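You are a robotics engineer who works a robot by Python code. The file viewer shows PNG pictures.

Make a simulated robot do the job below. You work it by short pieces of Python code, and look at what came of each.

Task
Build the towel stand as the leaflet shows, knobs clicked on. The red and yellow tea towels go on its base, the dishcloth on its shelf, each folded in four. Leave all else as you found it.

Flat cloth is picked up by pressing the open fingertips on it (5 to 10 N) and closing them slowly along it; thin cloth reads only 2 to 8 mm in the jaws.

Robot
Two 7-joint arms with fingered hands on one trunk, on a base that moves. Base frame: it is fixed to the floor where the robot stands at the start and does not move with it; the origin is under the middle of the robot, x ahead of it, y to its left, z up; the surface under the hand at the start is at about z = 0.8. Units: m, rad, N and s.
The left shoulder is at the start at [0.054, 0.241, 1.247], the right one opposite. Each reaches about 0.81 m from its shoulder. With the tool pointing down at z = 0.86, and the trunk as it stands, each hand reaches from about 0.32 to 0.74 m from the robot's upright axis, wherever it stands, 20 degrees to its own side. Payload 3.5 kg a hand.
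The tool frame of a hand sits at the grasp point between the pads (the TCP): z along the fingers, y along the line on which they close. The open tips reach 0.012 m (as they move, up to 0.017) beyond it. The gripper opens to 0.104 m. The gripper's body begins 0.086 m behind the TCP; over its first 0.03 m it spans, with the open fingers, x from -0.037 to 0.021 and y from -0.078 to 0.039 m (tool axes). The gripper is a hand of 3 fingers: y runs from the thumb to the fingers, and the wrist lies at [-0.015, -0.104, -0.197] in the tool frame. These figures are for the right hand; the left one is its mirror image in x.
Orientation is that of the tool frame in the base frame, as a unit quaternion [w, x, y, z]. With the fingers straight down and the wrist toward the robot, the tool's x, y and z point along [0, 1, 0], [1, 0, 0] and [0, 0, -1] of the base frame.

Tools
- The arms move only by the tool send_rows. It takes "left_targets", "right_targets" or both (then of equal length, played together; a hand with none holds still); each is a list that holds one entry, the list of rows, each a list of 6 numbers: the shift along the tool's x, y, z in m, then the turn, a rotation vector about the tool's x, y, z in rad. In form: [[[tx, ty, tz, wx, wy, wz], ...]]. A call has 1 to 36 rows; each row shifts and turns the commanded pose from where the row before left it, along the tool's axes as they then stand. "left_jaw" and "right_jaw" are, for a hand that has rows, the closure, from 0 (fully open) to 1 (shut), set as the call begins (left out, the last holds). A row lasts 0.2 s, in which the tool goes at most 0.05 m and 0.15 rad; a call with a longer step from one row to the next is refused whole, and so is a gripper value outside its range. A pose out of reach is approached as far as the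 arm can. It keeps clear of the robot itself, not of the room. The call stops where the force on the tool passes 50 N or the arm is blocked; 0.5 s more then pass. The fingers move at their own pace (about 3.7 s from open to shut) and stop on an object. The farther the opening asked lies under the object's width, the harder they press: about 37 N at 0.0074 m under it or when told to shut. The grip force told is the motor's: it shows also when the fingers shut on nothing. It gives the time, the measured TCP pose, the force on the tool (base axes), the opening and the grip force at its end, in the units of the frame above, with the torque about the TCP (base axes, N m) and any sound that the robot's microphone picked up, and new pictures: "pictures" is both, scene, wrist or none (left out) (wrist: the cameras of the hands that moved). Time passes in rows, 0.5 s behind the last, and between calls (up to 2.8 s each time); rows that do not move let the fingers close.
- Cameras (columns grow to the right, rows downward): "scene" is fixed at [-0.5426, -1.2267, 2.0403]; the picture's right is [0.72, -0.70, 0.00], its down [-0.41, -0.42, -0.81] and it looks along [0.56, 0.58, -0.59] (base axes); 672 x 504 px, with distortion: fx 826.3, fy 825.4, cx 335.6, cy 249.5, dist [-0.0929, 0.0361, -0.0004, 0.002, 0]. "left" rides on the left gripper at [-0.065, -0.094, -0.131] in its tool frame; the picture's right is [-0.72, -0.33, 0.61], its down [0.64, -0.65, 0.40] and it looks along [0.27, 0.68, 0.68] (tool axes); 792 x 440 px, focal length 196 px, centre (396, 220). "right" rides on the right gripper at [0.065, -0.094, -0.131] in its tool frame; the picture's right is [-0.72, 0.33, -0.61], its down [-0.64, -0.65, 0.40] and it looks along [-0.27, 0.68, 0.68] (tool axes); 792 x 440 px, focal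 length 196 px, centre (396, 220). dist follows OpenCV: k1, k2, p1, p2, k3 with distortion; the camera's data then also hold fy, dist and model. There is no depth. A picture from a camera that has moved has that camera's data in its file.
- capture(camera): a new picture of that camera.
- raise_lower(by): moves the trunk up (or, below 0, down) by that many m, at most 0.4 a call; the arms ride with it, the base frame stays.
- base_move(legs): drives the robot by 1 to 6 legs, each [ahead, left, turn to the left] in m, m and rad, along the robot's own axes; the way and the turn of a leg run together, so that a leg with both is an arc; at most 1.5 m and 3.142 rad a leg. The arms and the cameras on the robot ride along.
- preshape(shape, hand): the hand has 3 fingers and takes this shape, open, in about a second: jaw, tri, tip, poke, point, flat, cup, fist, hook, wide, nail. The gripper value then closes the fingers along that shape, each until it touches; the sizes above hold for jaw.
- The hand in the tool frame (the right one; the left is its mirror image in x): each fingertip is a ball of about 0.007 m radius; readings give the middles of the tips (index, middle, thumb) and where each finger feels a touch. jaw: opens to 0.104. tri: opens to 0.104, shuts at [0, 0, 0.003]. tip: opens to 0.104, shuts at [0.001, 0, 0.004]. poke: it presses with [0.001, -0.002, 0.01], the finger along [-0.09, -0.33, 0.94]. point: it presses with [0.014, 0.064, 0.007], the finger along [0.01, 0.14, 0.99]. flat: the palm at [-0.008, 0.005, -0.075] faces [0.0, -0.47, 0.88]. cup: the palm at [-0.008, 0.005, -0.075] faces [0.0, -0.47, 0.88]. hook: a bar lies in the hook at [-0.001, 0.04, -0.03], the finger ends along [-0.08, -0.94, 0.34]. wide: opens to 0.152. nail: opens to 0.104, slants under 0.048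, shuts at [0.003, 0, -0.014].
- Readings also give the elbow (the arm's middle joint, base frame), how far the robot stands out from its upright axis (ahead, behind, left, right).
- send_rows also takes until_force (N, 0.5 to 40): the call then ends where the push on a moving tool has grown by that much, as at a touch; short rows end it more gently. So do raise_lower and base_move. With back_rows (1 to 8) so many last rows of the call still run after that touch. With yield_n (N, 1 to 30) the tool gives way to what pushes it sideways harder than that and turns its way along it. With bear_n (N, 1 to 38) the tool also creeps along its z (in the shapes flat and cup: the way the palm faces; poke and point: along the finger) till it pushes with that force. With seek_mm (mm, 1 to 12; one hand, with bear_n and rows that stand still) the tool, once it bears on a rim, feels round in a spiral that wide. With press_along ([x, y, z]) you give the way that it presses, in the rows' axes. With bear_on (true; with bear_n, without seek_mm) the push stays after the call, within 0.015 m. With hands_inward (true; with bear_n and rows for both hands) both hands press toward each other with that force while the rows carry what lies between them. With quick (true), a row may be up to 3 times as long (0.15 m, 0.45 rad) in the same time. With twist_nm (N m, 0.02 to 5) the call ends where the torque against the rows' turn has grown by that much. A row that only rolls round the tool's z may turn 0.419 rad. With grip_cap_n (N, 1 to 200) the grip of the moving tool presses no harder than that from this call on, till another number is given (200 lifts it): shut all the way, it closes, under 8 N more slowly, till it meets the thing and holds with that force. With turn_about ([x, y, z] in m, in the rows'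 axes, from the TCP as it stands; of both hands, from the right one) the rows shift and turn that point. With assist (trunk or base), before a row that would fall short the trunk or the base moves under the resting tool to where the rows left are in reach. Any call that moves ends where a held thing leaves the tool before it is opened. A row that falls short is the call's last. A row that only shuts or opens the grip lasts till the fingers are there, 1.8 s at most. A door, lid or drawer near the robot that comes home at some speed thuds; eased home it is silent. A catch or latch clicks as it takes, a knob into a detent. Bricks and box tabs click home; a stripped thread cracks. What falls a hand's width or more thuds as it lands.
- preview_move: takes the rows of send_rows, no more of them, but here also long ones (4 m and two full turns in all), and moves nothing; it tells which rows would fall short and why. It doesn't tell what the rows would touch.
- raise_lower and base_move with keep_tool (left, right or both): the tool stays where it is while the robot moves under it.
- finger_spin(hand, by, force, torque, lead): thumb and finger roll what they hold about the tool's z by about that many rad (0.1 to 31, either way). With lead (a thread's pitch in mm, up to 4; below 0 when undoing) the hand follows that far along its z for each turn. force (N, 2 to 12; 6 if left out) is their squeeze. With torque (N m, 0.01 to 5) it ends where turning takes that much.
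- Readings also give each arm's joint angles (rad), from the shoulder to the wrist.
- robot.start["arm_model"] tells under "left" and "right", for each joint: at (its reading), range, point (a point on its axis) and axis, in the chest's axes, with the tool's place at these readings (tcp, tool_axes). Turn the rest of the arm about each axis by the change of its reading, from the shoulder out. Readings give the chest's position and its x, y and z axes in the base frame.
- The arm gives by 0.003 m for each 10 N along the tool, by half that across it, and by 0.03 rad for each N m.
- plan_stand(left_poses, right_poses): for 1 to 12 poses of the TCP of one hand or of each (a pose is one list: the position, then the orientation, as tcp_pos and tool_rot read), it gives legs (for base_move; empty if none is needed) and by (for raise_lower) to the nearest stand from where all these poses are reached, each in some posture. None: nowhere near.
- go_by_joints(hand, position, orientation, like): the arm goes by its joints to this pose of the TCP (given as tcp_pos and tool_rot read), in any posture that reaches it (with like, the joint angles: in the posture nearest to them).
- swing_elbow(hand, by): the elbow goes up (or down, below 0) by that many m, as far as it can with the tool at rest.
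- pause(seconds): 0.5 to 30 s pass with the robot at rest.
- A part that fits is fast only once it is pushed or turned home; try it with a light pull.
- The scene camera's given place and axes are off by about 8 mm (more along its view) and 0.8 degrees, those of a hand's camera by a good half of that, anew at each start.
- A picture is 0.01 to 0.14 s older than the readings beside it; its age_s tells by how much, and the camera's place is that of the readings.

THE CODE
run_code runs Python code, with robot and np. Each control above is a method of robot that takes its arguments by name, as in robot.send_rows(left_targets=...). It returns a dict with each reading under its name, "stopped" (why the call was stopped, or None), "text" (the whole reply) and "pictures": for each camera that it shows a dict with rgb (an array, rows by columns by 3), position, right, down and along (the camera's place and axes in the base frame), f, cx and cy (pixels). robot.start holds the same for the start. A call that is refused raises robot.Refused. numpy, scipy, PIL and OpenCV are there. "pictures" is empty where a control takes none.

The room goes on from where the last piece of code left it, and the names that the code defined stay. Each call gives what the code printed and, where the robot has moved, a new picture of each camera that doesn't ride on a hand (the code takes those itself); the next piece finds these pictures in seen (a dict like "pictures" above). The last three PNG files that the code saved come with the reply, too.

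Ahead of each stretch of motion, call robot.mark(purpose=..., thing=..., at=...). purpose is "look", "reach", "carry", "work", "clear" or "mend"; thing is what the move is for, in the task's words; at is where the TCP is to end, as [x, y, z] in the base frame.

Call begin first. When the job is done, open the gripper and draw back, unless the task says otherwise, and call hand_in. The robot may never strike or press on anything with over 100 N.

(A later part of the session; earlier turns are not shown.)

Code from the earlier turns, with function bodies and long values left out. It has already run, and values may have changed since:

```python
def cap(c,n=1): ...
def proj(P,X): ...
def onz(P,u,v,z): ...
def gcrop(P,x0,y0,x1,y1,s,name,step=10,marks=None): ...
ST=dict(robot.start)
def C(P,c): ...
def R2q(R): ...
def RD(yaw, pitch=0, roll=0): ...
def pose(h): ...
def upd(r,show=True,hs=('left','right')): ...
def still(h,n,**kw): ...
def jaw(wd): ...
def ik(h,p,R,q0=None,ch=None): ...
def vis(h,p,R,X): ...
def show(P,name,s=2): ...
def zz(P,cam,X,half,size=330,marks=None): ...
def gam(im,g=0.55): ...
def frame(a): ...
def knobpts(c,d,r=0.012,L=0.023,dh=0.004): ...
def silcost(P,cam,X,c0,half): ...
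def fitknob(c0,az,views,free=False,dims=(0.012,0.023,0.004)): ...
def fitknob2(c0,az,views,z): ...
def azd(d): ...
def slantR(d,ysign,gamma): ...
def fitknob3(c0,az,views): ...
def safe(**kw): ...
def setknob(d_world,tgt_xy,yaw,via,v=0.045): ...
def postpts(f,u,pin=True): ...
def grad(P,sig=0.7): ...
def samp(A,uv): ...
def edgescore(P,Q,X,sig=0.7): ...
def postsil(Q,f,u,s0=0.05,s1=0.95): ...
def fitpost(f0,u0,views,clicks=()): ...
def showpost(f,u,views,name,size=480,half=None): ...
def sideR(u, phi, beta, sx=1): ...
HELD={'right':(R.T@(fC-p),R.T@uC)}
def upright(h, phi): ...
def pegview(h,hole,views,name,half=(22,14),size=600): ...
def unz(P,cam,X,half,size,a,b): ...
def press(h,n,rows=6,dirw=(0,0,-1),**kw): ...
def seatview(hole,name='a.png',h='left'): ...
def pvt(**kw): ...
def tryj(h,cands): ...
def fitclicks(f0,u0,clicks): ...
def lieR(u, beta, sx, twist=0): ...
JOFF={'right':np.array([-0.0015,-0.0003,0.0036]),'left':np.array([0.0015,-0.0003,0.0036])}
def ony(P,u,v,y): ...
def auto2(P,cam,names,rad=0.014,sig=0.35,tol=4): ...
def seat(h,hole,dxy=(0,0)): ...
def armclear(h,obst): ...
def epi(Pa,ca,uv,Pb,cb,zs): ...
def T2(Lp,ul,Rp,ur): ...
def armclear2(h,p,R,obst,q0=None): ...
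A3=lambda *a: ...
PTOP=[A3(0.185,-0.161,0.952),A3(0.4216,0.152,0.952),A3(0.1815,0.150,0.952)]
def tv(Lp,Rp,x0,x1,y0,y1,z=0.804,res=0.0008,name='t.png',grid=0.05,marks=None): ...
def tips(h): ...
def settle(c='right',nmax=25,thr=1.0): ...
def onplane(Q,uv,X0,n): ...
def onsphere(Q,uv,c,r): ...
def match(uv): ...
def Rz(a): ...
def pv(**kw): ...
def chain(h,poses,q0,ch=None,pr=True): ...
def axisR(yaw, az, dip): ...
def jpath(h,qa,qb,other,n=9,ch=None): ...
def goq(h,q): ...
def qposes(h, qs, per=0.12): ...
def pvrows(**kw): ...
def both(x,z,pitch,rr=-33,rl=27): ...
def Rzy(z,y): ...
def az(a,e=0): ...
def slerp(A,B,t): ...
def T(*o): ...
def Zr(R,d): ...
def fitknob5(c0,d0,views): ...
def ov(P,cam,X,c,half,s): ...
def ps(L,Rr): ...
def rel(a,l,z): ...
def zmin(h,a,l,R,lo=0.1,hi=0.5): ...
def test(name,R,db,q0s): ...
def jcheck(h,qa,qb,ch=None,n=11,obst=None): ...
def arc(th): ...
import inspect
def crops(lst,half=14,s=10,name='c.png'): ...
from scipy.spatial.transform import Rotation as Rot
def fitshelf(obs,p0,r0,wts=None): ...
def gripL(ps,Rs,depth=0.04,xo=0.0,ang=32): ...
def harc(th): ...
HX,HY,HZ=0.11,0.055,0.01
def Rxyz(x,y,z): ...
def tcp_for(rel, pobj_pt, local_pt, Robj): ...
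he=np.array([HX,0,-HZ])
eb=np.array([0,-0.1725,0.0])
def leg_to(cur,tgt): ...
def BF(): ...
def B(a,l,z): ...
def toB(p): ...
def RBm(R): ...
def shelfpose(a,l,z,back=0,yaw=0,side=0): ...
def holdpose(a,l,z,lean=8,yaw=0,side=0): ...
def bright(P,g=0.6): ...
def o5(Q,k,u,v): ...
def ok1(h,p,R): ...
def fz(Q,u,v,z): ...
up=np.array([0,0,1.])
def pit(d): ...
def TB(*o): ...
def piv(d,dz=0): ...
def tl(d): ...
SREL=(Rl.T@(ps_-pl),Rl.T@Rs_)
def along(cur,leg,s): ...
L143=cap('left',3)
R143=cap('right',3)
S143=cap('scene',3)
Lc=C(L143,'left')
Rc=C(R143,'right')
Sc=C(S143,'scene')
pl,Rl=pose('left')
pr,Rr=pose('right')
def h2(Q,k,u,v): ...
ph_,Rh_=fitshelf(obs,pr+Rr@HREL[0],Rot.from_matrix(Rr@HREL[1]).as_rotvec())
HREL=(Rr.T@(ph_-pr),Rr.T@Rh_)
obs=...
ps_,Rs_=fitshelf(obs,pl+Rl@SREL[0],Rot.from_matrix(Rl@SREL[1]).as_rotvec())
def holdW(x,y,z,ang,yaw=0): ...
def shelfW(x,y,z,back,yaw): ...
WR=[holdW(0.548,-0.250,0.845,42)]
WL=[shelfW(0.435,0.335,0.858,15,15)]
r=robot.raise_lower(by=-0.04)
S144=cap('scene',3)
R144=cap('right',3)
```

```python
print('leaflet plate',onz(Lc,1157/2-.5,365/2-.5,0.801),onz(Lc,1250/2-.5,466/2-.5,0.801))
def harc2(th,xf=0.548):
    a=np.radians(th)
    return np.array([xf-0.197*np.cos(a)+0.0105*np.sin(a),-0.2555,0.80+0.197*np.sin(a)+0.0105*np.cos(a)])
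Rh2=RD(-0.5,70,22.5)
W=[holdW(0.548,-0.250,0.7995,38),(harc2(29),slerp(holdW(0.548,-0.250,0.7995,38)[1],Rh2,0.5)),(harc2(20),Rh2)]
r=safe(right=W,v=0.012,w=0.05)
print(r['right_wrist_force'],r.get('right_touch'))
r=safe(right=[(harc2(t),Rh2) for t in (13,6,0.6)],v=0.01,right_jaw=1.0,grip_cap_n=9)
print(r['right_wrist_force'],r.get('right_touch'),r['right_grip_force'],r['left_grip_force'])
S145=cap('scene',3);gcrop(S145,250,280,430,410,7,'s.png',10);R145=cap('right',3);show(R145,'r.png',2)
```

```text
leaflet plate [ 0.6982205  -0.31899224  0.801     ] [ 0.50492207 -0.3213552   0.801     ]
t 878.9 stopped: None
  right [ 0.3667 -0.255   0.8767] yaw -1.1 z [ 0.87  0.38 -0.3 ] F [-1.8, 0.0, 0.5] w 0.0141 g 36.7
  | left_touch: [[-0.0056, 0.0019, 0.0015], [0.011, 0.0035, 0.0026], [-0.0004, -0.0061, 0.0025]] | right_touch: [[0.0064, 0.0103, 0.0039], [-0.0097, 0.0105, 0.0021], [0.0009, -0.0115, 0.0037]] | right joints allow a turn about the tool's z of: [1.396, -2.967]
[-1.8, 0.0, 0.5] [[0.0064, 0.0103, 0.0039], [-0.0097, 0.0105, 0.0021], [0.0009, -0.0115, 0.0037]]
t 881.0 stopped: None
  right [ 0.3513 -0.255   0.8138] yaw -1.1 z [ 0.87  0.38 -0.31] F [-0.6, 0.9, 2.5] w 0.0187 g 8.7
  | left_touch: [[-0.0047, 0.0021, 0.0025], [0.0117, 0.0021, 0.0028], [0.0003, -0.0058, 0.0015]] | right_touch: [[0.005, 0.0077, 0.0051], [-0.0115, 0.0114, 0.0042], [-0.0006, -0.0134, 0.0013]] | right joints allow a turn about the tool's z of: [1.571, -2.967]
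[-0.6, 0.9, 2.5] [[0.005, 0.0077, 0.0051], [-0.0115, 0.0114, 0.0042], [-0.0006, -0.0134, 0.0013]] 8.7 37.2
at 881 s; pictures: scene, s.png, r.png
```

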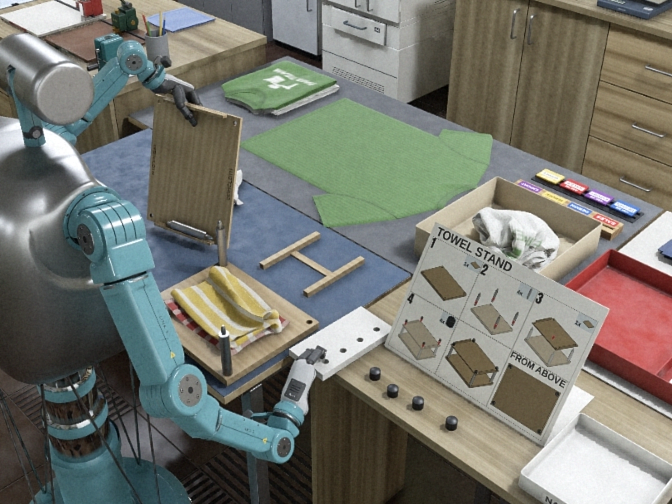

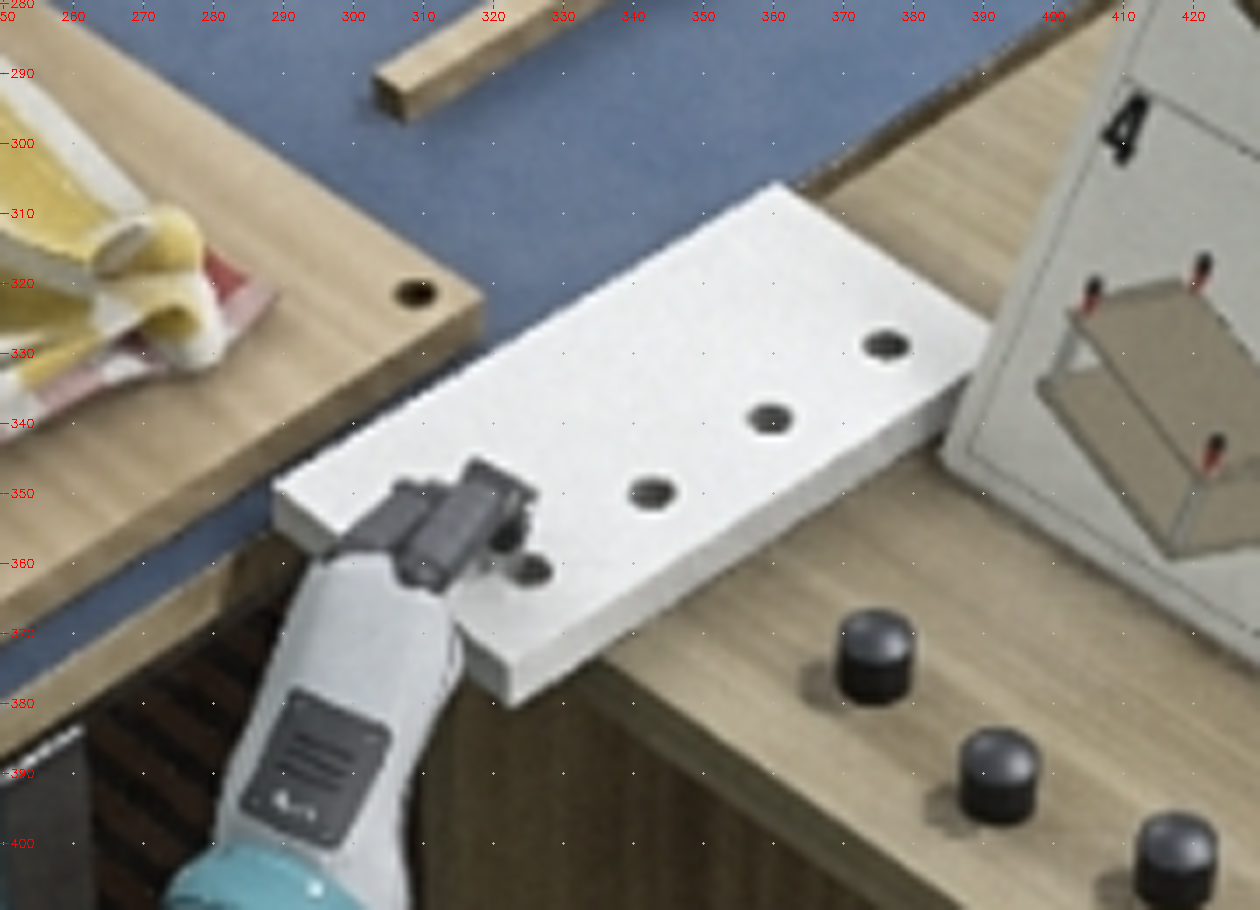

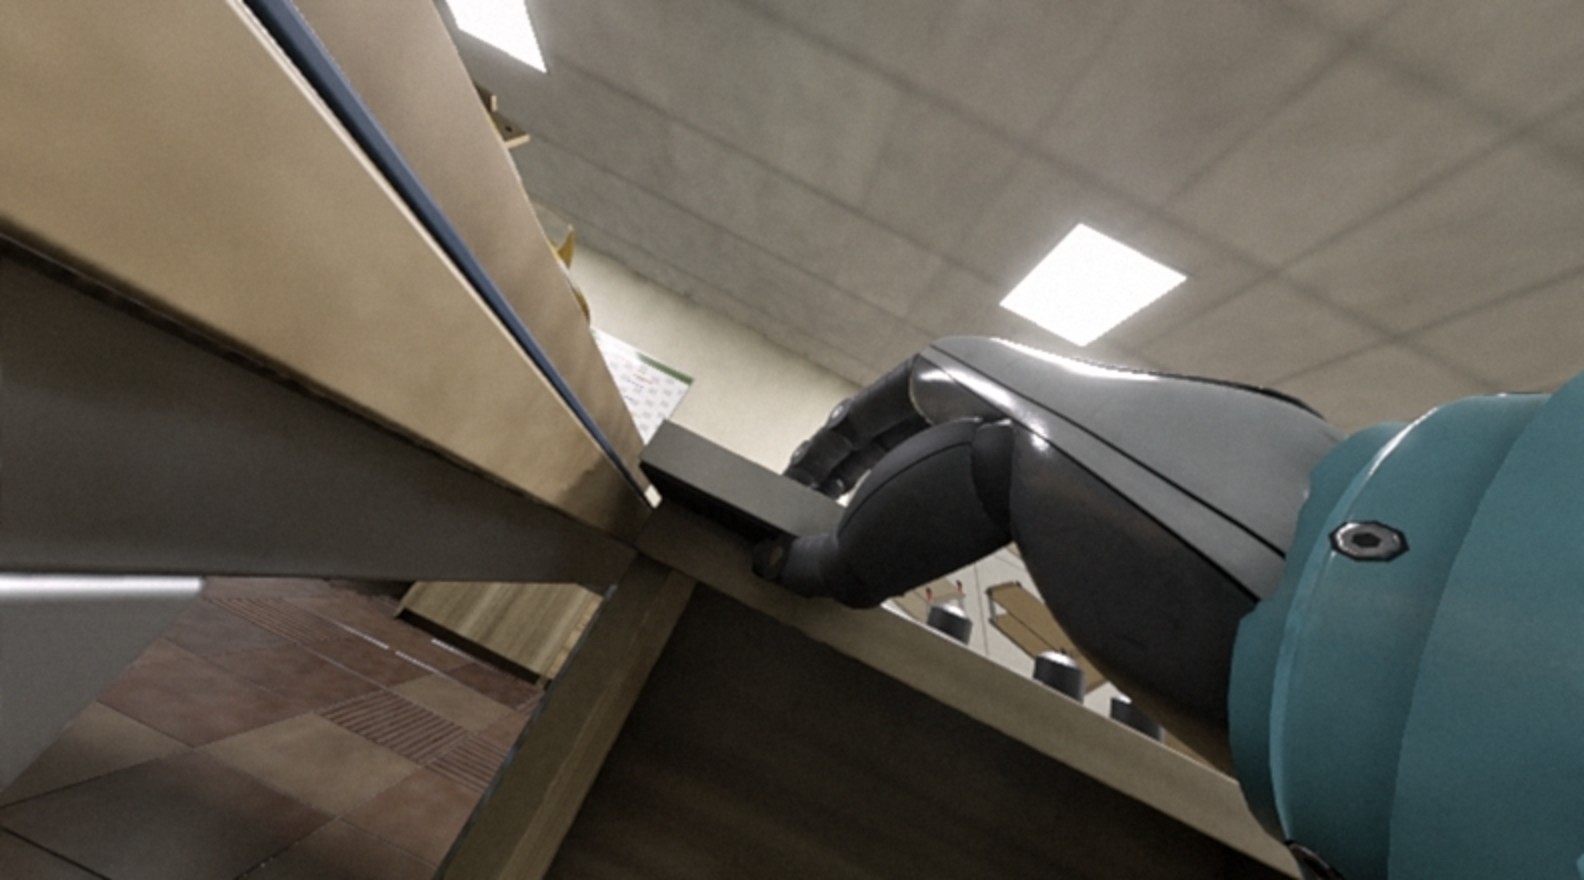

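```python
pr,Rr=pose('right');Rh3=RD(0,70,26)
robot.mark(purpose='clear',thing='white holder (back to its place)',at=[0.314,-0.251,0.839])
r=still('right',1,right_jaw=jaw(0.04))
r=safe(right=[(np.array([0.312,-0.253,0.816]),RD(0,70,24)),(np.array([0.314,-0.251,0.839]),Rh3)],v=0.014,blend=0.006)
robot.mark(purpose='work',thing='white holder (back to its place)',at=[0.372,-0.251,0.839])
r=safe(right=[(np.array([0.372,-0.251,0.839]),Rh3)],v=0.008,until_force=12)
print(r['right_wrist_force'],r.get('right_touch'))
S146=cap('scene',3);gcrop(S146,250,280,430,410,7,'s.png',10)
L146=cap('left',3);show(L146,'l.png',2)
```

```text
t 882.5 stopped: None
  right [ 0.3509 -0.2557  0.8122] yaw -0.4 z [ 0.87  0.37 -0.33] F [-1.0, 1.1, 2.8] w 0.0411 g 0.0
  | left_mean force: [-1.12, 1.91, -7.81] | left_touch: [[-0.0046, 0.0021, 0.0024], [0.0116, 0.0032, 0.0038], [0.0006, -0.0062, 0.0013]] | right_mean force: [-1.13, 1.11, 3.17] | right joints allow a turn about the tool's z of: [1.571, -2.967]
t 884.0 stopped: None
  right [ 0.3142 -0.2507  0.8389] yaw 0.3 z [ 0.85  0.44 -0.31] F [0.2, 1.1, 1.5] w 0.0416 g 0.0
  | left_touch: [[-0.0049, 0.0019, 0.002], [0.0108, 0.003, 0.003], [-0.0006, -0.0067, 0.0014]] | right joints allow a turn about the tool's z of: [1.571, -2.967]
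t 887.0 stopped: None
  right [ 0.3715 -0.2507  0.8385] yaw 0.0 z [ 0.84  0.44 -0.31] F [-1.4, 1.7, 2.5] w 0.0396 g 0.1
  | left_touch: [[-0.0052, 0.0021, 0.0022], [0.0106, 0.003, 0.0032], [-0.0004, -0.0054, 0.0019]] | right_touch: [-, -, [-0.0071, -0.0302, 0.0121]] | right joints allow a turn about the tool's z of: [1.571, -3.142]
[-1.4, 1.7, 2.5] [None, None, [-0.0071, -0.0302, 0.0121]]
at 887 s; pictures: scene, s.png, l.png
```

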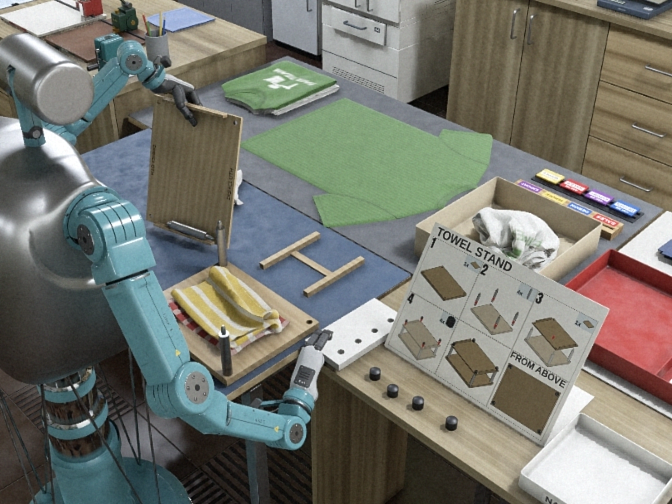

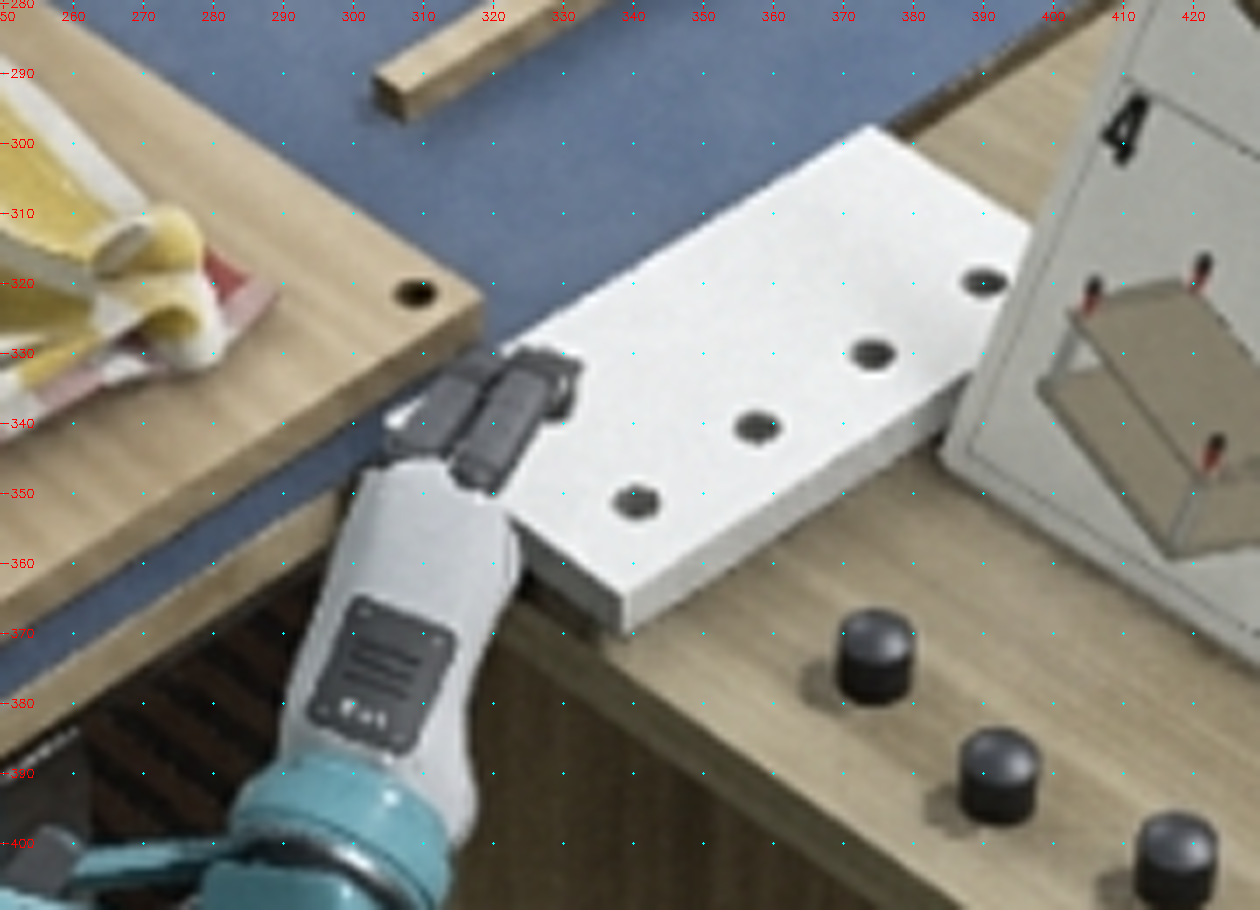

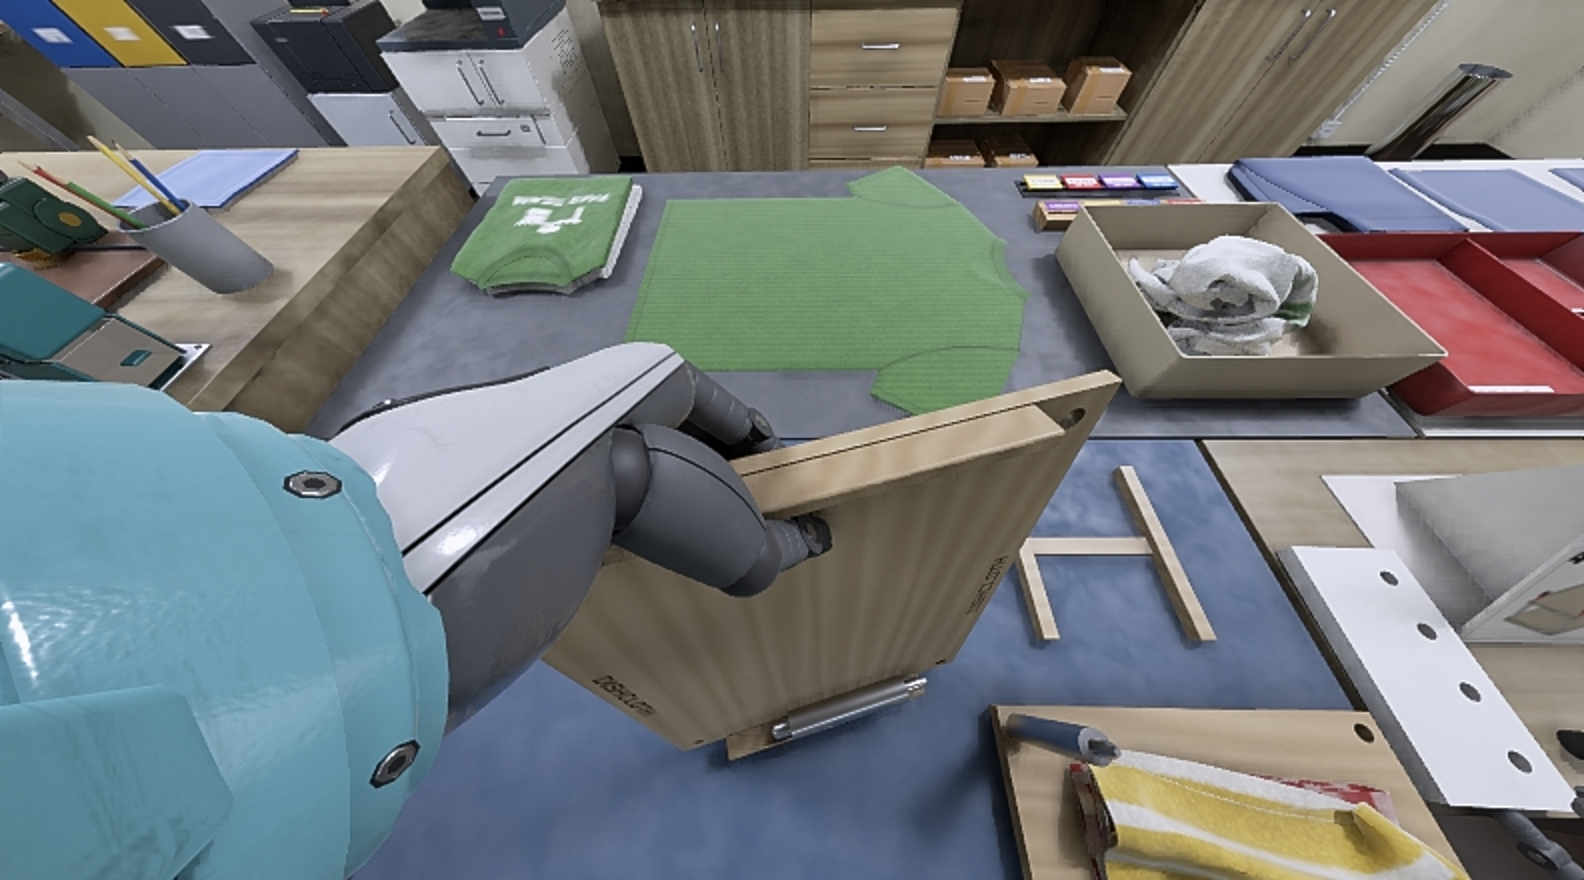

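```python
S0=robot.start['pictures']['scene']
gcrop(S0,250,250,430,410,6,'s0.png',10)
Sc=C(S146,'scene')
print([np.round(onz(Sc,u,v,0.82),4) for u,v in [(338.5,364.3),(373.8,297.3)]])
Lc=C(L146,'left');pl,Rl=pose('left')
gcrop(L146,330,320,490,400,8,'l.png',10)
gcrop(S146,130,190,250,270,9,'s.png',10)
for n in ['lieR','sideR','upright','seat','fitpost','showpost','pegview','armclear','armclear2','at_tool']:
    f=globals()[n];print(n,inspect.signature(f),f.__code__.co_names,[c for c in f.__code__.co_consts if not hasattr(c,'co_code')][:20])
print('JOFF',JOFF,'HELD',HELD)
```

```text
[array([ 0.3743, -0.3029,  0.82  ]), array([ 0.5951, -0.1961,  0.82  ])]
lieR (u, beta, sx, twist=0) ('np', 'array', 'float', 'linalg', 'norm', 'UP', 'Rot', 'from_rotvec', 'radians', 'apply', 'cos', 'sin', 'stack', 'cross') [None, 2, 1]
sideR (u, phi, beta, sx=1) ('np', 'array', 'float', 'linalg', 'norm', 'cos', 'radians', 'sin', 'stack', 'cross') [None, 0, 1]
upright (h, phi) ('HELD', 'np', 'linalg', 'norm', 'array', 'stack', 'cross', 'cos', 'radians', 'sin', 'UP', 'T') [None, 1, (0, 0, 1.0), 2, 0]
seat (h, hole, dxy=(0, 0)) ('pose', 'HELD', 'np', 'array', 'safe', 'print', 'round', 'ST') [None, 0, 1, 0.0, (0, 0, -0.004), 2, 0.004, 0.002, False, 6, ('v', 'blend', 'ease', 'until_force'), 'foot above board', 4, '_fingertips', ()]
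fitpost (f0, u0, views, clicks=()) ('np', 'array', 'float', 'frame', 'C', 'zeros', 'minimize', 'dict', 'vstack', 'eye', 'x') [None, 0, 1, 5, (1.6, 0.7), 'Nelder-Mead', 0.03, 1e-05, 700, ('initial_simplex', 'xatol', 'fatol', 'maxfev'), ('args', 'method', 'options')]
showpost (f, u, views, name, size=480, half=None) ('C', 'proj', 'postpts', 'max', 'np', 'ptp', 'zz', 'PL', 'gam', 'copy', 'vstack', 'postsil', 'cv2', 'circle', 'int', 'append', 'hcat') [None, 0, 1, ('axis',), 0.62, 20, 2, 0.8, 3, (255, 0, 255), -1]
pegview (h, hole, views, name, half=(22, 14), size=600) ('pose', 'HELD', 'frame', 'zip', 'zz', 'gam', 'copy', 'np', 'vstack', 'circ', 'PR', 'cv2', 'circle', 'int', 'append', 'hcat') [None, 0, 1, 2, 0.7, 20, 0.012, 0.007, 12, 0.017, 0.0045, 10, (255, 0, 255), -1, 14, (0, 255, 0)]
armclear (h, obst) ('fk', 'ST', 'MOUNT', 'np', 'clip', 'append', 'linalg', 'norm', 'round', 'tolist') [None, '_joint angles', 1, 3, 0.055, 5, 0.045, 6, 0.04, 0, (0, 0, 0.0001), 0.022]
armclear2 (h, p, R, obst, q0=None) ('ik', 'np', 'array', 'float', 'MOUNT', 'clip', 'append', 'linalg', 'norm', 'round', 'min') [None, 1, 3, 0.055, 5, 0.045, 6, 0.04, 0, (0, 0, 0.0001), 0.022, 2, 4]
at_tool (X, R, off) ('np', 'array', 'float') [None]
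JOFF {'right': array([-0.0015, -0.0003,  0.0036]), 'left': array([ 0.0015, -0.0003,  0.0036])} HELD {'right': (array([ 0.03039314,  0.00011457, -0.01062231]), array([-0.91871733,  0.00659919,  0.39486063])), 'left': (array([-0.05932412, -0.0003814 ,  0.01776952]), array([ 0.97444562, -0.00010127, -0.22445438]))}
at 887 s; pictures: s0.png, l.png, s.png
```

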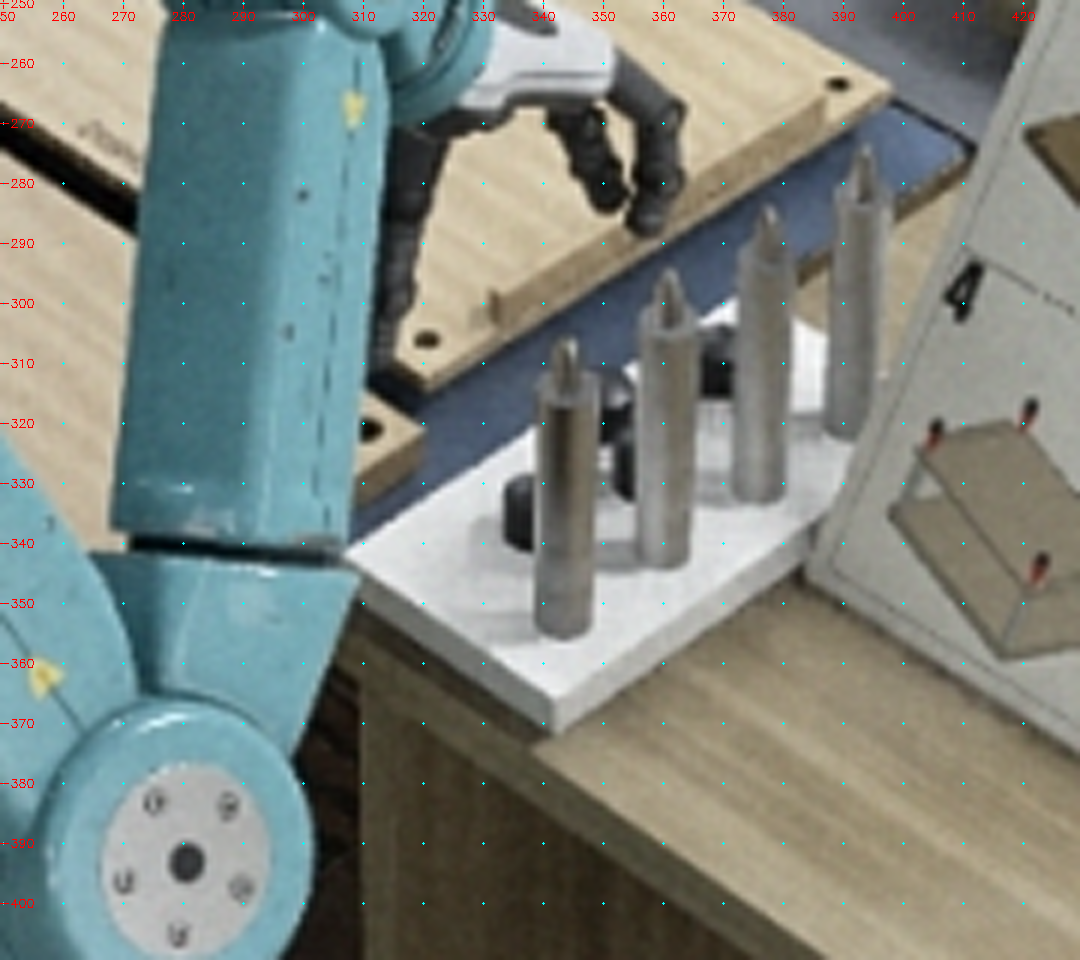

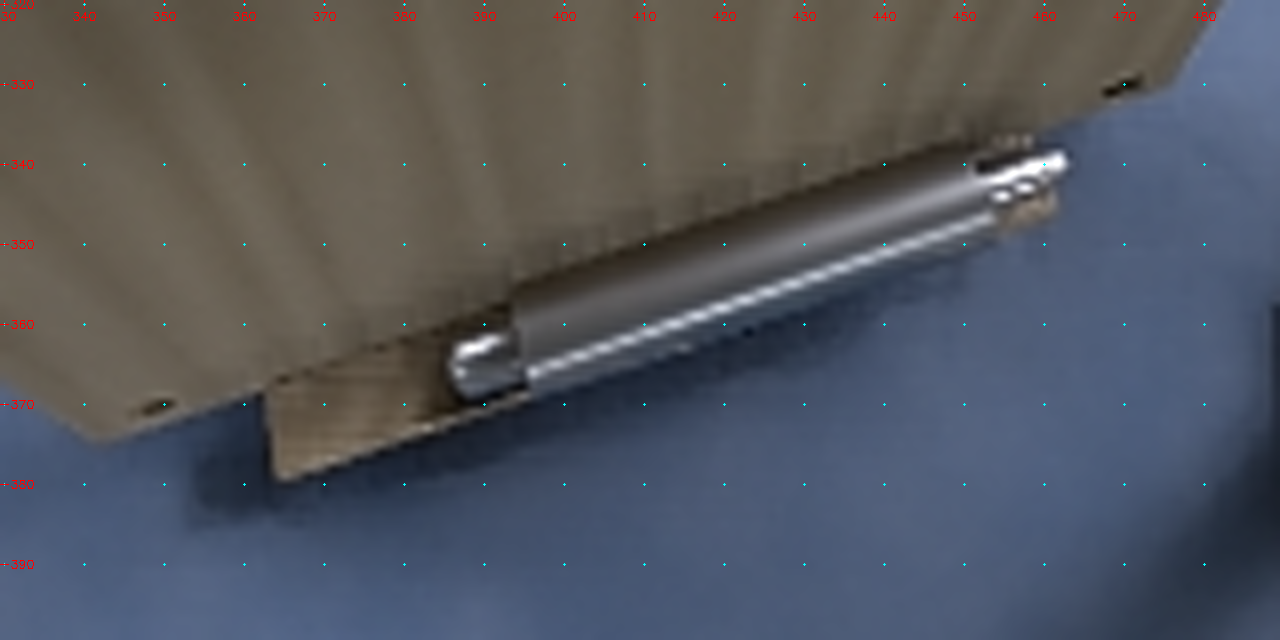

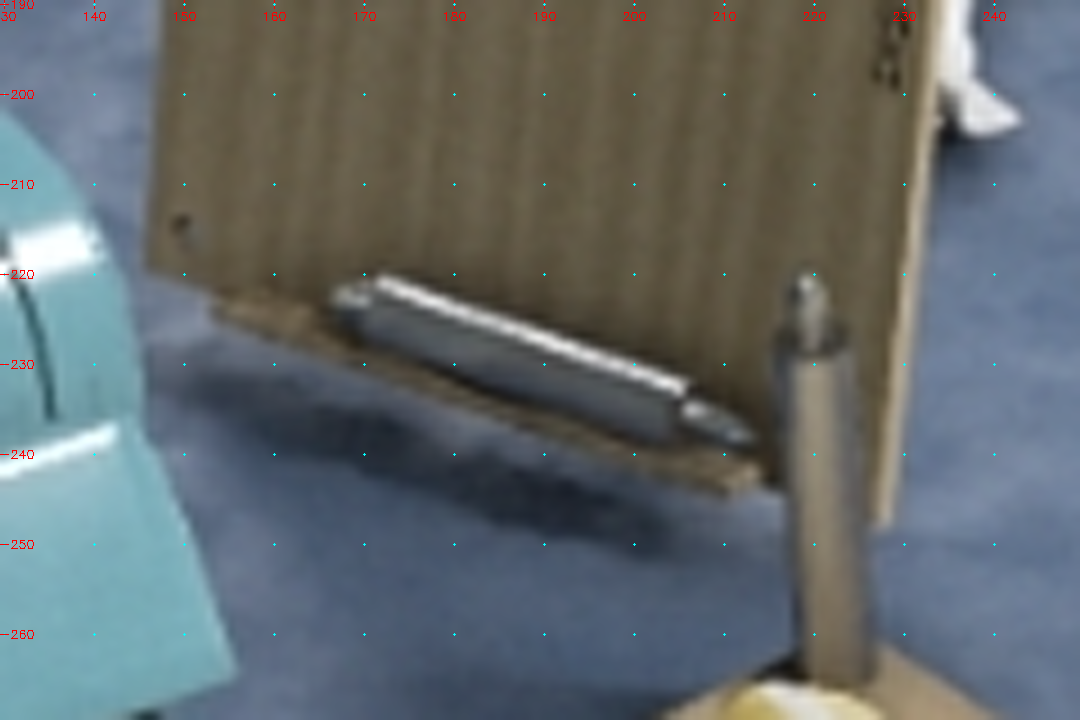

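```python
obs=[(Lc,'FR',469.7,330.3),(Lc,'NR',349.2,370.5),(Lc,(-0.095,-0.1665,0.015),364,380),(Lc,(0.095,-0.1665,0.015),461.5,346.3),h2(Lc,'FL',1074,416),h2(Lc,(0.135,0.1725,0),1121,380),(Sc,(-0.135,-0.1725,0),146,219),(Sc,(0.135,-0.1725,0),227,248.5),(Sc,(0.095,-0.1725,0.015),210,244.7),(Sc,(-0.095,-0.1725,0.015),153.3,225.3)]
ps_,Rs_=fitshelf(obs,pl+Rl@SREL[0],Rot.from_matrix(Rl@SREL[1]).as_rotvec())
print(np.round(Rs_,3),np.round(ps_+Rs_@eb,4),'tcp in shelf',np.round(Rs_.T@(pl-ps_),4))
print('back tilt',np.degrees(np.arcsin(Rs_[2,2])),'side',np.degrees(np.arcsin(Rs_[2,0])),'yaw',np.degrees(np.arctan2(Rs_[1,0],Rs_[0,0]))+90)
SREL=(Rl.T@(ps_-pl),Rl.T@Rs_)
# post ends along the rail
for u,v in [(394.3,362),(452.8,341.5)]:
    X=onplane(Lc,(u,v),ps_+Rs_@[0,0,0.011],Rs_[:,2]) 
    best=min(np.linspace(-0.1,0.1,401),key=lambda s:np.linalg.norm(np.array(proj(Lc,ps_+Rs_@[s,-0.1555,0.011])[0]).ravel()[:2]-[u,v]));print('end',best)
for u,v in [(170.3,224.3),(204.5,235.7)]:
    best=min(np.linspace(-0.1,0.1,401),key=lambda s:np.linalg.norm(np.array(proj(Sc,ps_+Rs_@[s,-0.1555,0.011])[0]).ravel()[:2]-[u,v]));print('end',best)
q0=np.array([0.9,0.3,-0.9,1.2,0.5,-0.6,0.0])
for p,R in [((0.35,0.05,1.02),RD(12,20,15)),((0.37,0.22,0.99),RD(15,10,15)),((0.392,0.303,0.813),RD(15,8,15)),((0.412,0.31,0.812),RD(15,0,15))]:
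    o=ik('right',np.array(p),R,q0);print(p,np.round(o[0],2),round(o[1],4),np.round(o[3][[3,5]],3).tolist(),armclear2('right',np.array(p),R,PTOP,o[0]));q0=o[0]
```

```text
res mm [ 1.8  2.  -2.6  2.2 -0.9 -3.8  1.2 -2.6 -1.3  0.9  1.6 -1.9 -2.4  2.1 -0.6  0.1  1.7  2.1 -0.7 -0.5]
[[ 0.287  0.269 -0.919]
 [-0.958  0.076 -0.277]
 [-0.004  0.96   0.28 ]] [0.4299 0.3325 0.82  ] tcp in shelf [-0.0006  0.1297 -0.0054]
back tilt 16.24454497794971 side -0.24208182304845957 yaw 16.671937084451415
end -0.035500000000000004
end 0.07849999999999999
end -0.0415
end 0.07
(0.35, 0.05, 1.02) [ 0.28  0.33 -0.57  2.48  0.12 -1.44  0.65] 0.0 [[0.076, -0.213, 0.974], [0.205, -0.048, 1.16]] (array([ 0.28,  0.33, -0.57,  2.48,  0.12, -1.44,  0.65]), np.float64(0.0), [np.float64(0.059), np.float64(0.267), np.float64(0.177)])
(0.37, 0.22, 0.99) [ 0.51 -0.13 -0.84  1.95 -0.07 -1.51  0.71] 0.0 [[0.134, -0.069, 0.991], [0.256, 0.122, 1.156]] (array([ 0.51, -0.13, -0.84,  1.95, -0.07, -1.51,  0.71]), np.float64(0.0), [np.float64(0.058), np.float64(0.172), np.float64(0.128)])
(0.392, 0.303, 0.813) [ 0.49 -0.29 -0.93  1.15 -0.24 -0.87  0.91] 0.0 [[0.121, -0.021, 1.0], [0.284, 0.206, 0.983]] (array([ 0.49, -0.29, -0.93,  1.15, -0.24, -0.87,  0.91]), np.float64(0.0), [np.float64(0.106), np.float64(0.088), np.float64(0.018)])
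(0.412, 0.31, 0.812) [ 0.65 -0.37 -0.88  0.93 -0.05 -0.91  0.84] 0.0 [[0.155, 0.002, 1.032], [0.328, 0.22, 0.999]] (array([ 0.65, -0.37, -0.88,  0.93, -0.05, -0.91,  0.84]), np.float64(0.0), [np.float64(0.129), np.float64(0.068), np.float64(0.051)])
at 887 s; pictures: none, as the robot has not moved
```

```python
def f3(x): return np.round(np.array(x,float),3).tolist()
for qs in ([0.9,0.6,-1.1,2.2,0.6,-1.0,0.4],[1.1,0.8,-1.4,2.2,0.6,-0.9,0.6]):
    q0=np.array(qs)
    for p,R in [((0.37,0.05,1.02),RD(12,20,15)),((0.38,0.22,0.99),RD(16,10,15)),((0.392,0.303,0.813),RD(16,8,15)),((0.412,0.31,0.812),RD(16,0,15))]:
        o=ik('right',np.array(p),R,q0);print(p,np.round(o[0],2),round(o[1],4),f3(o[3][3]),f3(armclear2('right',np.array(p),R,PTOP,o[0])[2]));q0=o[0]
pr,Rr=pose('right')
W=[(pr+[-0.02,-0.004,0.005],Rr),(np.array([0.36,-0.262,0.92]),RD(0,60,24)),(np.array([0.39,-0.255,0.985]),RD(0,48,22))]
chain('right',[(pr,Rr)]+W,np.array(ST['right_joint angles']))
for p,R in W: print(f3(p+R@[0.065,-0.094,-0.131]))
```

```text
(0.37, 0.05, 1.02) [ 0.58  0.6  -0.83  2.42  0.2  -1.34  1.01] 0.0 [0.136, -0.281, 1.033] [0.086, 0.254, 0.181]
(0.38, 0.22, 0.99) [ 0.76  0.05 -1.04  1.92  0.14 -1.47  1.  ] 0.0 [0.197, -0.119, 1.027] [0.032, 0.165, 0.159]
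(0.392, 0.303, 0.813) [ 0.66 -0.19 -1.19  1.15 -0.09 -0.9   1.14] 0.0 [0.161, -0.045, 1.015] [0.079, 0.086, 0.036]
(0.412, 0.31, 0.812) [ 0.77 -0.3  -1.12  0.92  0.13 -0.89  1.  ] 0.0 [0.182, -0.015, 1.043] [0.117, 0.067, 0.067]
(0.37, 0.05, 1.02) [ 0.86  0.75 -1.14  2.42  0.21 -1.29  1.29] 0.0 [0.172, -0.314, 1.091] [0.128, 0.254, 0.181]
(0.38, 0.22, 0.99) [ 0.98  0.15 -1.25  1.92  0.27 -1.42  1.26] 0.0 [0.238, -0.146, 1.072] [0.077, 0.165, 0.167]
(0.392, 0.303, 0.813) [ 0.81 -0.15 -1.42  1.15  0.02 -0.9   1.36] 0.0 [0.193, -0.055, 1.036] [0.081, 0.086, 0.048]
(0.412, 0.31, 0.812) [ 0.89 -0.26 -1.36  0.92  0.28 -0.87  1.17] 0.0 [0.205, -0.025, 1.06] [0.12, 0.067, 0.08]
[ 0.372 -0.251  0.838] [-0.05  0.61 -0.24  1.    0.18  1.18  0.6 ] 0.0 0.0 elbow [-0.01 -0.3   1.  ] forearm down 46
[ 0.352 -0.255  0.844] [-0.13  0.63 -0.21  1.07  0.2   1.18  0.59] 0.0 0.0 elbow [-0.03 -0.3   1.01] forearm down 47
[ 0.36  -0.262  0.92 ] [-0.44  0.8   0.02  1.64  0.33  0.68  0.62] 0.0 0.0 elbow [-0.08 -0.35  1.06] forearm down 31
[ 0.39  -0.255  0.985] [-0.54  0.96  0.22  1.98  0.44  0.18  0.72] 0.0 0.0 elbow [-0.08 -0.38  1.1 ] forearm down 16
[0.182, -0.254, 0.805]
[0.186, -0.256, 0.912]
[0.219, -0.244, 1.013]
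at 887 s; pictures: none, as the robot has not moved
```

```python
robot.mark(purpose='clear',thing='white holder (back to its place)',at=[0.39,-0.255,0.985])
r=safe(right=W,v=0.03,w=0.1,blend=0.015,right_jaw=jaw(0.044))
qa=np.array(r['right_joint angles']);print(qa)
p,R=np.array((0.385,0.09,1.03)),RD(12,18,15)
qb=ik('right',p,R,np.array([0.9,0.65,-1.2,2.3,0.21,-1.29,1.29]))[0];print(np.round(qb,2))
jcheck('right',qa,qb,obst=PTOP)
```

```text
t 889.0 stopped: None
  right [ 0.3906 -0.2558  0.9858] yaw -0.2 z [ 0.69  0.37 -0.62] F [-0.7, 0.7, 1.4] w 0.0449 g 0.1
  | left_touch: [[-0.0045, 0.0026, 0.0018], [0.0123, 0.0037, 0.0031], [0.0006, -0.0067, 0.0021]] | right joints allow a turn about the tool's z of: [2.269, -4.538]
[-0.539  0.965  0.215  1.976  0.496  0.194  0.665]
[ 0.96  0.58 -1.17  2.31  0.27 -1.38  1.3 ]
0.0 [ 0.391 -0.256  0.986] elbow [-0.08 -0.38  1.1 ] wrist [ 0.19 -0.34  1.03] clear 0.087
0.1 [ 0.403 -0.215  0.973] elbow [-0.06 -0.37  1.08] wrist [ 0.21 -0.31  1.02] clear 0.072
0.2 [ 0.415 -0.17   0.966] elbow [-0.04 -0.36  1.06] wrist [ 0.23 -0.27  1.03] clear 0.076
0.3 [ 0.423 -0.123  0.965] elbow [-0.01 -0.35  1.05] wrist [ 0.24 -0.23  1.04] clear 0.081
0.4 [ 0.427 -0.076  0.969] elbow [ 0.02 -0.34  1.04] wrist [ 0.26 -0.2   1.05] clear 0.074
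0.5 [ 0.426 -0.031  0.977] elbow [ 0.05 -0.33  1.03] wrist [ 0.27 -0.16  1.07] clear 0.075
0.6 [0.422 0.008 0.988] elbow [ 0.08 -0.32  1.03] wrist [ 0.27 -0.12  1.09] clear 0.080
0.7 [0.414 0.042 0.999] elbow [ 0.12 -0.31  1.04] wrist [ 0.27 -0.09  1.12] clear 0.080
0.8 [0.404 0.067 1.01 ] elbow [ 0.15 -0.3   1.05] wrist [ 0.27 -0.06  1.14] clear 0.064
0.9 [0.394 0.083 1.02 ] elbow [ 0.18 -0.28  1.07] wrist [ 0.26 -0.03  1.16] clear 0.061
1.0 [0.385 0.09  1.03 ] elbow [ 0.21 -0.27  1.09] wrist [ 0.25 -0.01  1.18] clear 0.066
at 889 s; pictures: scene
```

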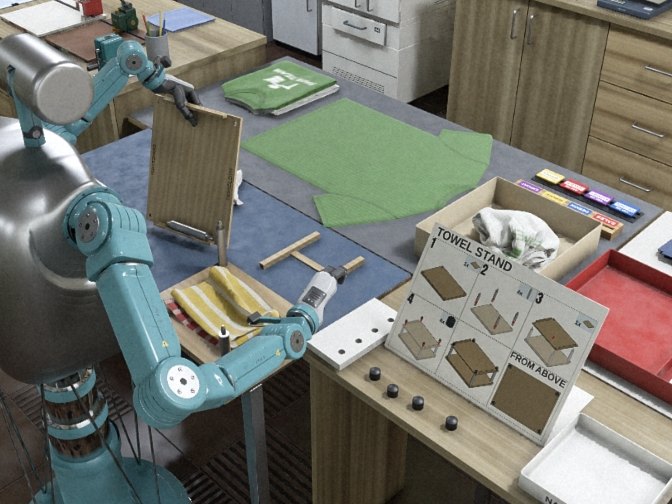

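```python
robot.mark(purpose='reach',thing='post',at=[0.378,0.30,0.818])
r=robot.go_by_joints(hand='right',position=[float(v) for v in p],orientation=[float(v) for v in R2q(R)],like=[float(v) for v in qb]);upd(r)
print(r['right_joint angles'],r['right_elbow'])
psi=16.7;hD=np.array([np.cos(np.radians(psi)),np.sin(np.radians(psi)),0]);lD=np.cross(up,hD)
Fd=np.array([0.445,0.335,0.801])
Rb=RD(psi,0,15)
pb=Fd-0.076*hD-0.0135*lD;pb[2]=0.8175
WL=[shelfW(Fd[0],Fd[1],0.816,15,psi),shelfW(Fd[0],Fd[1],0.812,14,psi),shelfW(Fd[0],Fd[1],0.806,12,psi)]
WR=[(np.array([0.365,0.235,1.0]),RD(15,8,15)),(pb+[-0.005,-0.004,0.07],Rb),(pb+[-0.003,-0.001,0.004],Rb)]
chain('right',[pose('right')]+WR,np.array(ST['right_joint angles']));chain('left',[pose('left')]+WL+[shelfW(Fd[0],Fd[1],0.801,-4,psi)],np.array(ST['left_joint angles']))
print(pv(left=WL,right=WR),pb)
q=np.array(ST['right_joint angles'])
for p_,R_ in WR:
    o=armclear2('right',p_,R_,PTOP,q);q=o[0];print(f3(o[2]))
```

```text
t 892.1 stopped: None
  left [0.5159 0.3575 1.1088] yaw 21.5 z [ 0.02 -0.6  -0.8 ] F [-1.1, 2.8, -8.0] w 0.0059 g 36.8
  right [0.3852 0.09   1.0302] yaw 11.8 z [ 0.24  0.31 -0.92] F [0.0, 0.0, 0.6] w 0.0449 g 0.1
  | left_touch: [[-0.0046, 0.002, 0.0022], [0.0126, 0.0035, 0.0027], [0.0003, -0.0069, 0.0021]]
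[0.937, 0.569, -1.145, 2.306, 0.262, -1.391, 1.272] [0.206, -0.269, 1.087]
[0.385 0.09  1.03 ] [ 0.94  0.57 -1.14  2.31  0.26 -1.39  1.27] 0.0 0.0 elbow [ 0.21 -0.27  1.09] forearm down -18
[0.365 0.235 1.   ] [ 1.    0.08 -1.25  1.91  0.29 -1.5   1.29] 0.0 0.0 elbow [ 0.24 -0.13  1.08] forearm down -20
[0.371 0.296 0.888] [ 0.91 -0.11 -1.34  1.41  0.29 -1.21  1.24] 0.0 0.0 elbow [ 0.22 -0.07  1.06] forearm down -3
[0.373 0.299 0.822] [ 0.84 -0.15 -1.39  1.2   0.22 -1.01  1.25] 0.0 0.0 elbow [ 0.2  -0.06  1.04] forearm down 7
[0.516 0.358 1.109] [ 0.96  0.63 -0.33  1.68  0.93 -1.62  1.09] 0.0 0.0 elbow [0.2  0.52 1.12] forearm down -37
[0.525 0.36  1.106] [ 0.96  0.63 -0.34  1.66  0.92 -1.58  1.07] 0.0 0.0 elbow [0.2  0.52 1.12] forearm down -36
[0.52  0.358 1.104] [ 0.93  0.64 -0.33  1.7   0.91 -1.57  1.08] 0.0 0.0 elbow [0.2  0.52 1.11] forearm down -36
[0.51  0.355 1.1  ] [ 0.88  0.65 -0.32  1.78  0.89 -1.55  1.1 ] 0.0 0.0 elbow [0.19 0.53 1.1 ] forearm down -37
[0.43  0.331 1.103] [ 0.52  0.73 -0.19  2.33  0.67 -1.48  1.24] 0.0 0.0 elbow [0.11 0.55 1.06] forearm down -40
OK [0.37608486 0.30023    0.8175    ]
[0.086, 0.183, 0.172]
[0.091, 0.109, 0.103]
[0.085, 0.087, 0.064]
at 892 s; pictures: scene
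```

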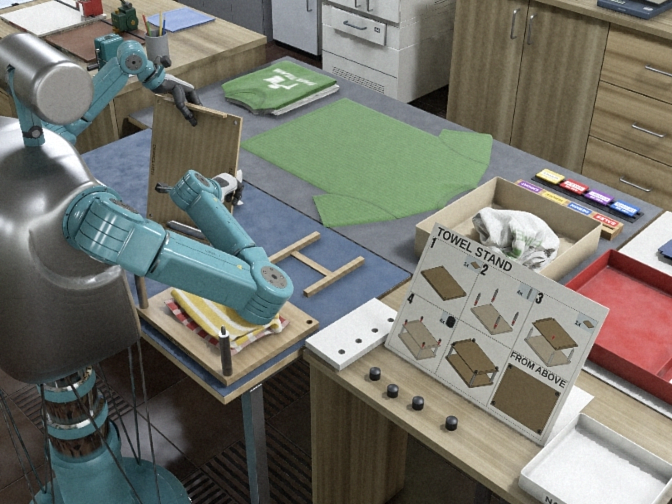

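```python
WR[1]=(pb-0.015*hD+0.07*up,Rb);WR[2]=(pb-0.012*hD+0.004*up,Rb)
r=safe(left=WL,right=WR,v=0.025,w=0.08,blend=0.03)
robot.mark(purpose='carry',thing='post',at=[float(v) for v in shelfW(Fd[0],Fd[1],0.801,9,psi)[0]])
pl,Rl=pose('left')
r=safe(left=[(pl-0.014*up,Rl)],v=0.003,until_force=4,ease=False)
print(r['right_joint angles'],r['right_elbow'],armclear('right',PTOP))
L147=cap('left',4);R147=cap('right',4);S147=cap('scene',3)
gcrop(L147,320,300,560,440,6,'l.png',10);show(R147,'r.png',2);gcrop(S147,110,150,290,300,6,'s.png',10)
```

```text
t 895.7 stopped: None
  left [0.5105 0.3547 1.1012] yaw 21.8 z [ 0.08 -0.59 -0.81] F [-0.5, 2.3, -7.3] w 0.0059 g 37.0
  right [0.3644 0.2968 0.8208] yaw 16.8 z [-0.07  0.25 -0.97] F [0.1, 0.6, 0.4] w 0.0449 g 0.1
  | left_touch: [[-0.0049, 0.0023, 0.0018], [0.0126, 0.0029, 0.003], [0.0, -0.0059, 0.0027]] | left joints allow a turn about the tool's z of: [2.269, -1.92] | right joints allow a turn about the tool's z of: [0.524, -0.698]
t 897.0 stopped: stopped in row 4 (left hand): the force on the tool changed by as much as was asked; the commanded pose now lies on the row's line, as far along as the tool got
  left [0.51   0.3546 1.0958] yaw 21.8 z [ 0.08 -0.59 -0.81] F [-1.0, 2.4, -7.6] w 0.0059 g 37.3
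  | left_touch: [[-0.0044, 0.0013, 0.0024], [0.0106, 0.0029, 0.0023], [-0.0004, -0.006, 0.0017]] | left joints allow a turn about the tool's z of: [2.269, -2.094] | stopped in row 4 (left hand): the force on the tool changed by as much as was asked; the commanded pose now lies on the row's line, as far along as the tool got
[0.93, -0.117, -1.545, 1.251, 0.278, -1.002, 1.405] [0.2171, -0.064, 1.058] [[0.092, 0.102, 0.341, 0.443], [0.261, 0.112, 0.092, 0.191], [0.187, 0.064, 0.087, 0.148]]
at 897 s; pictures: scene, l.png, r.png, s.png
```

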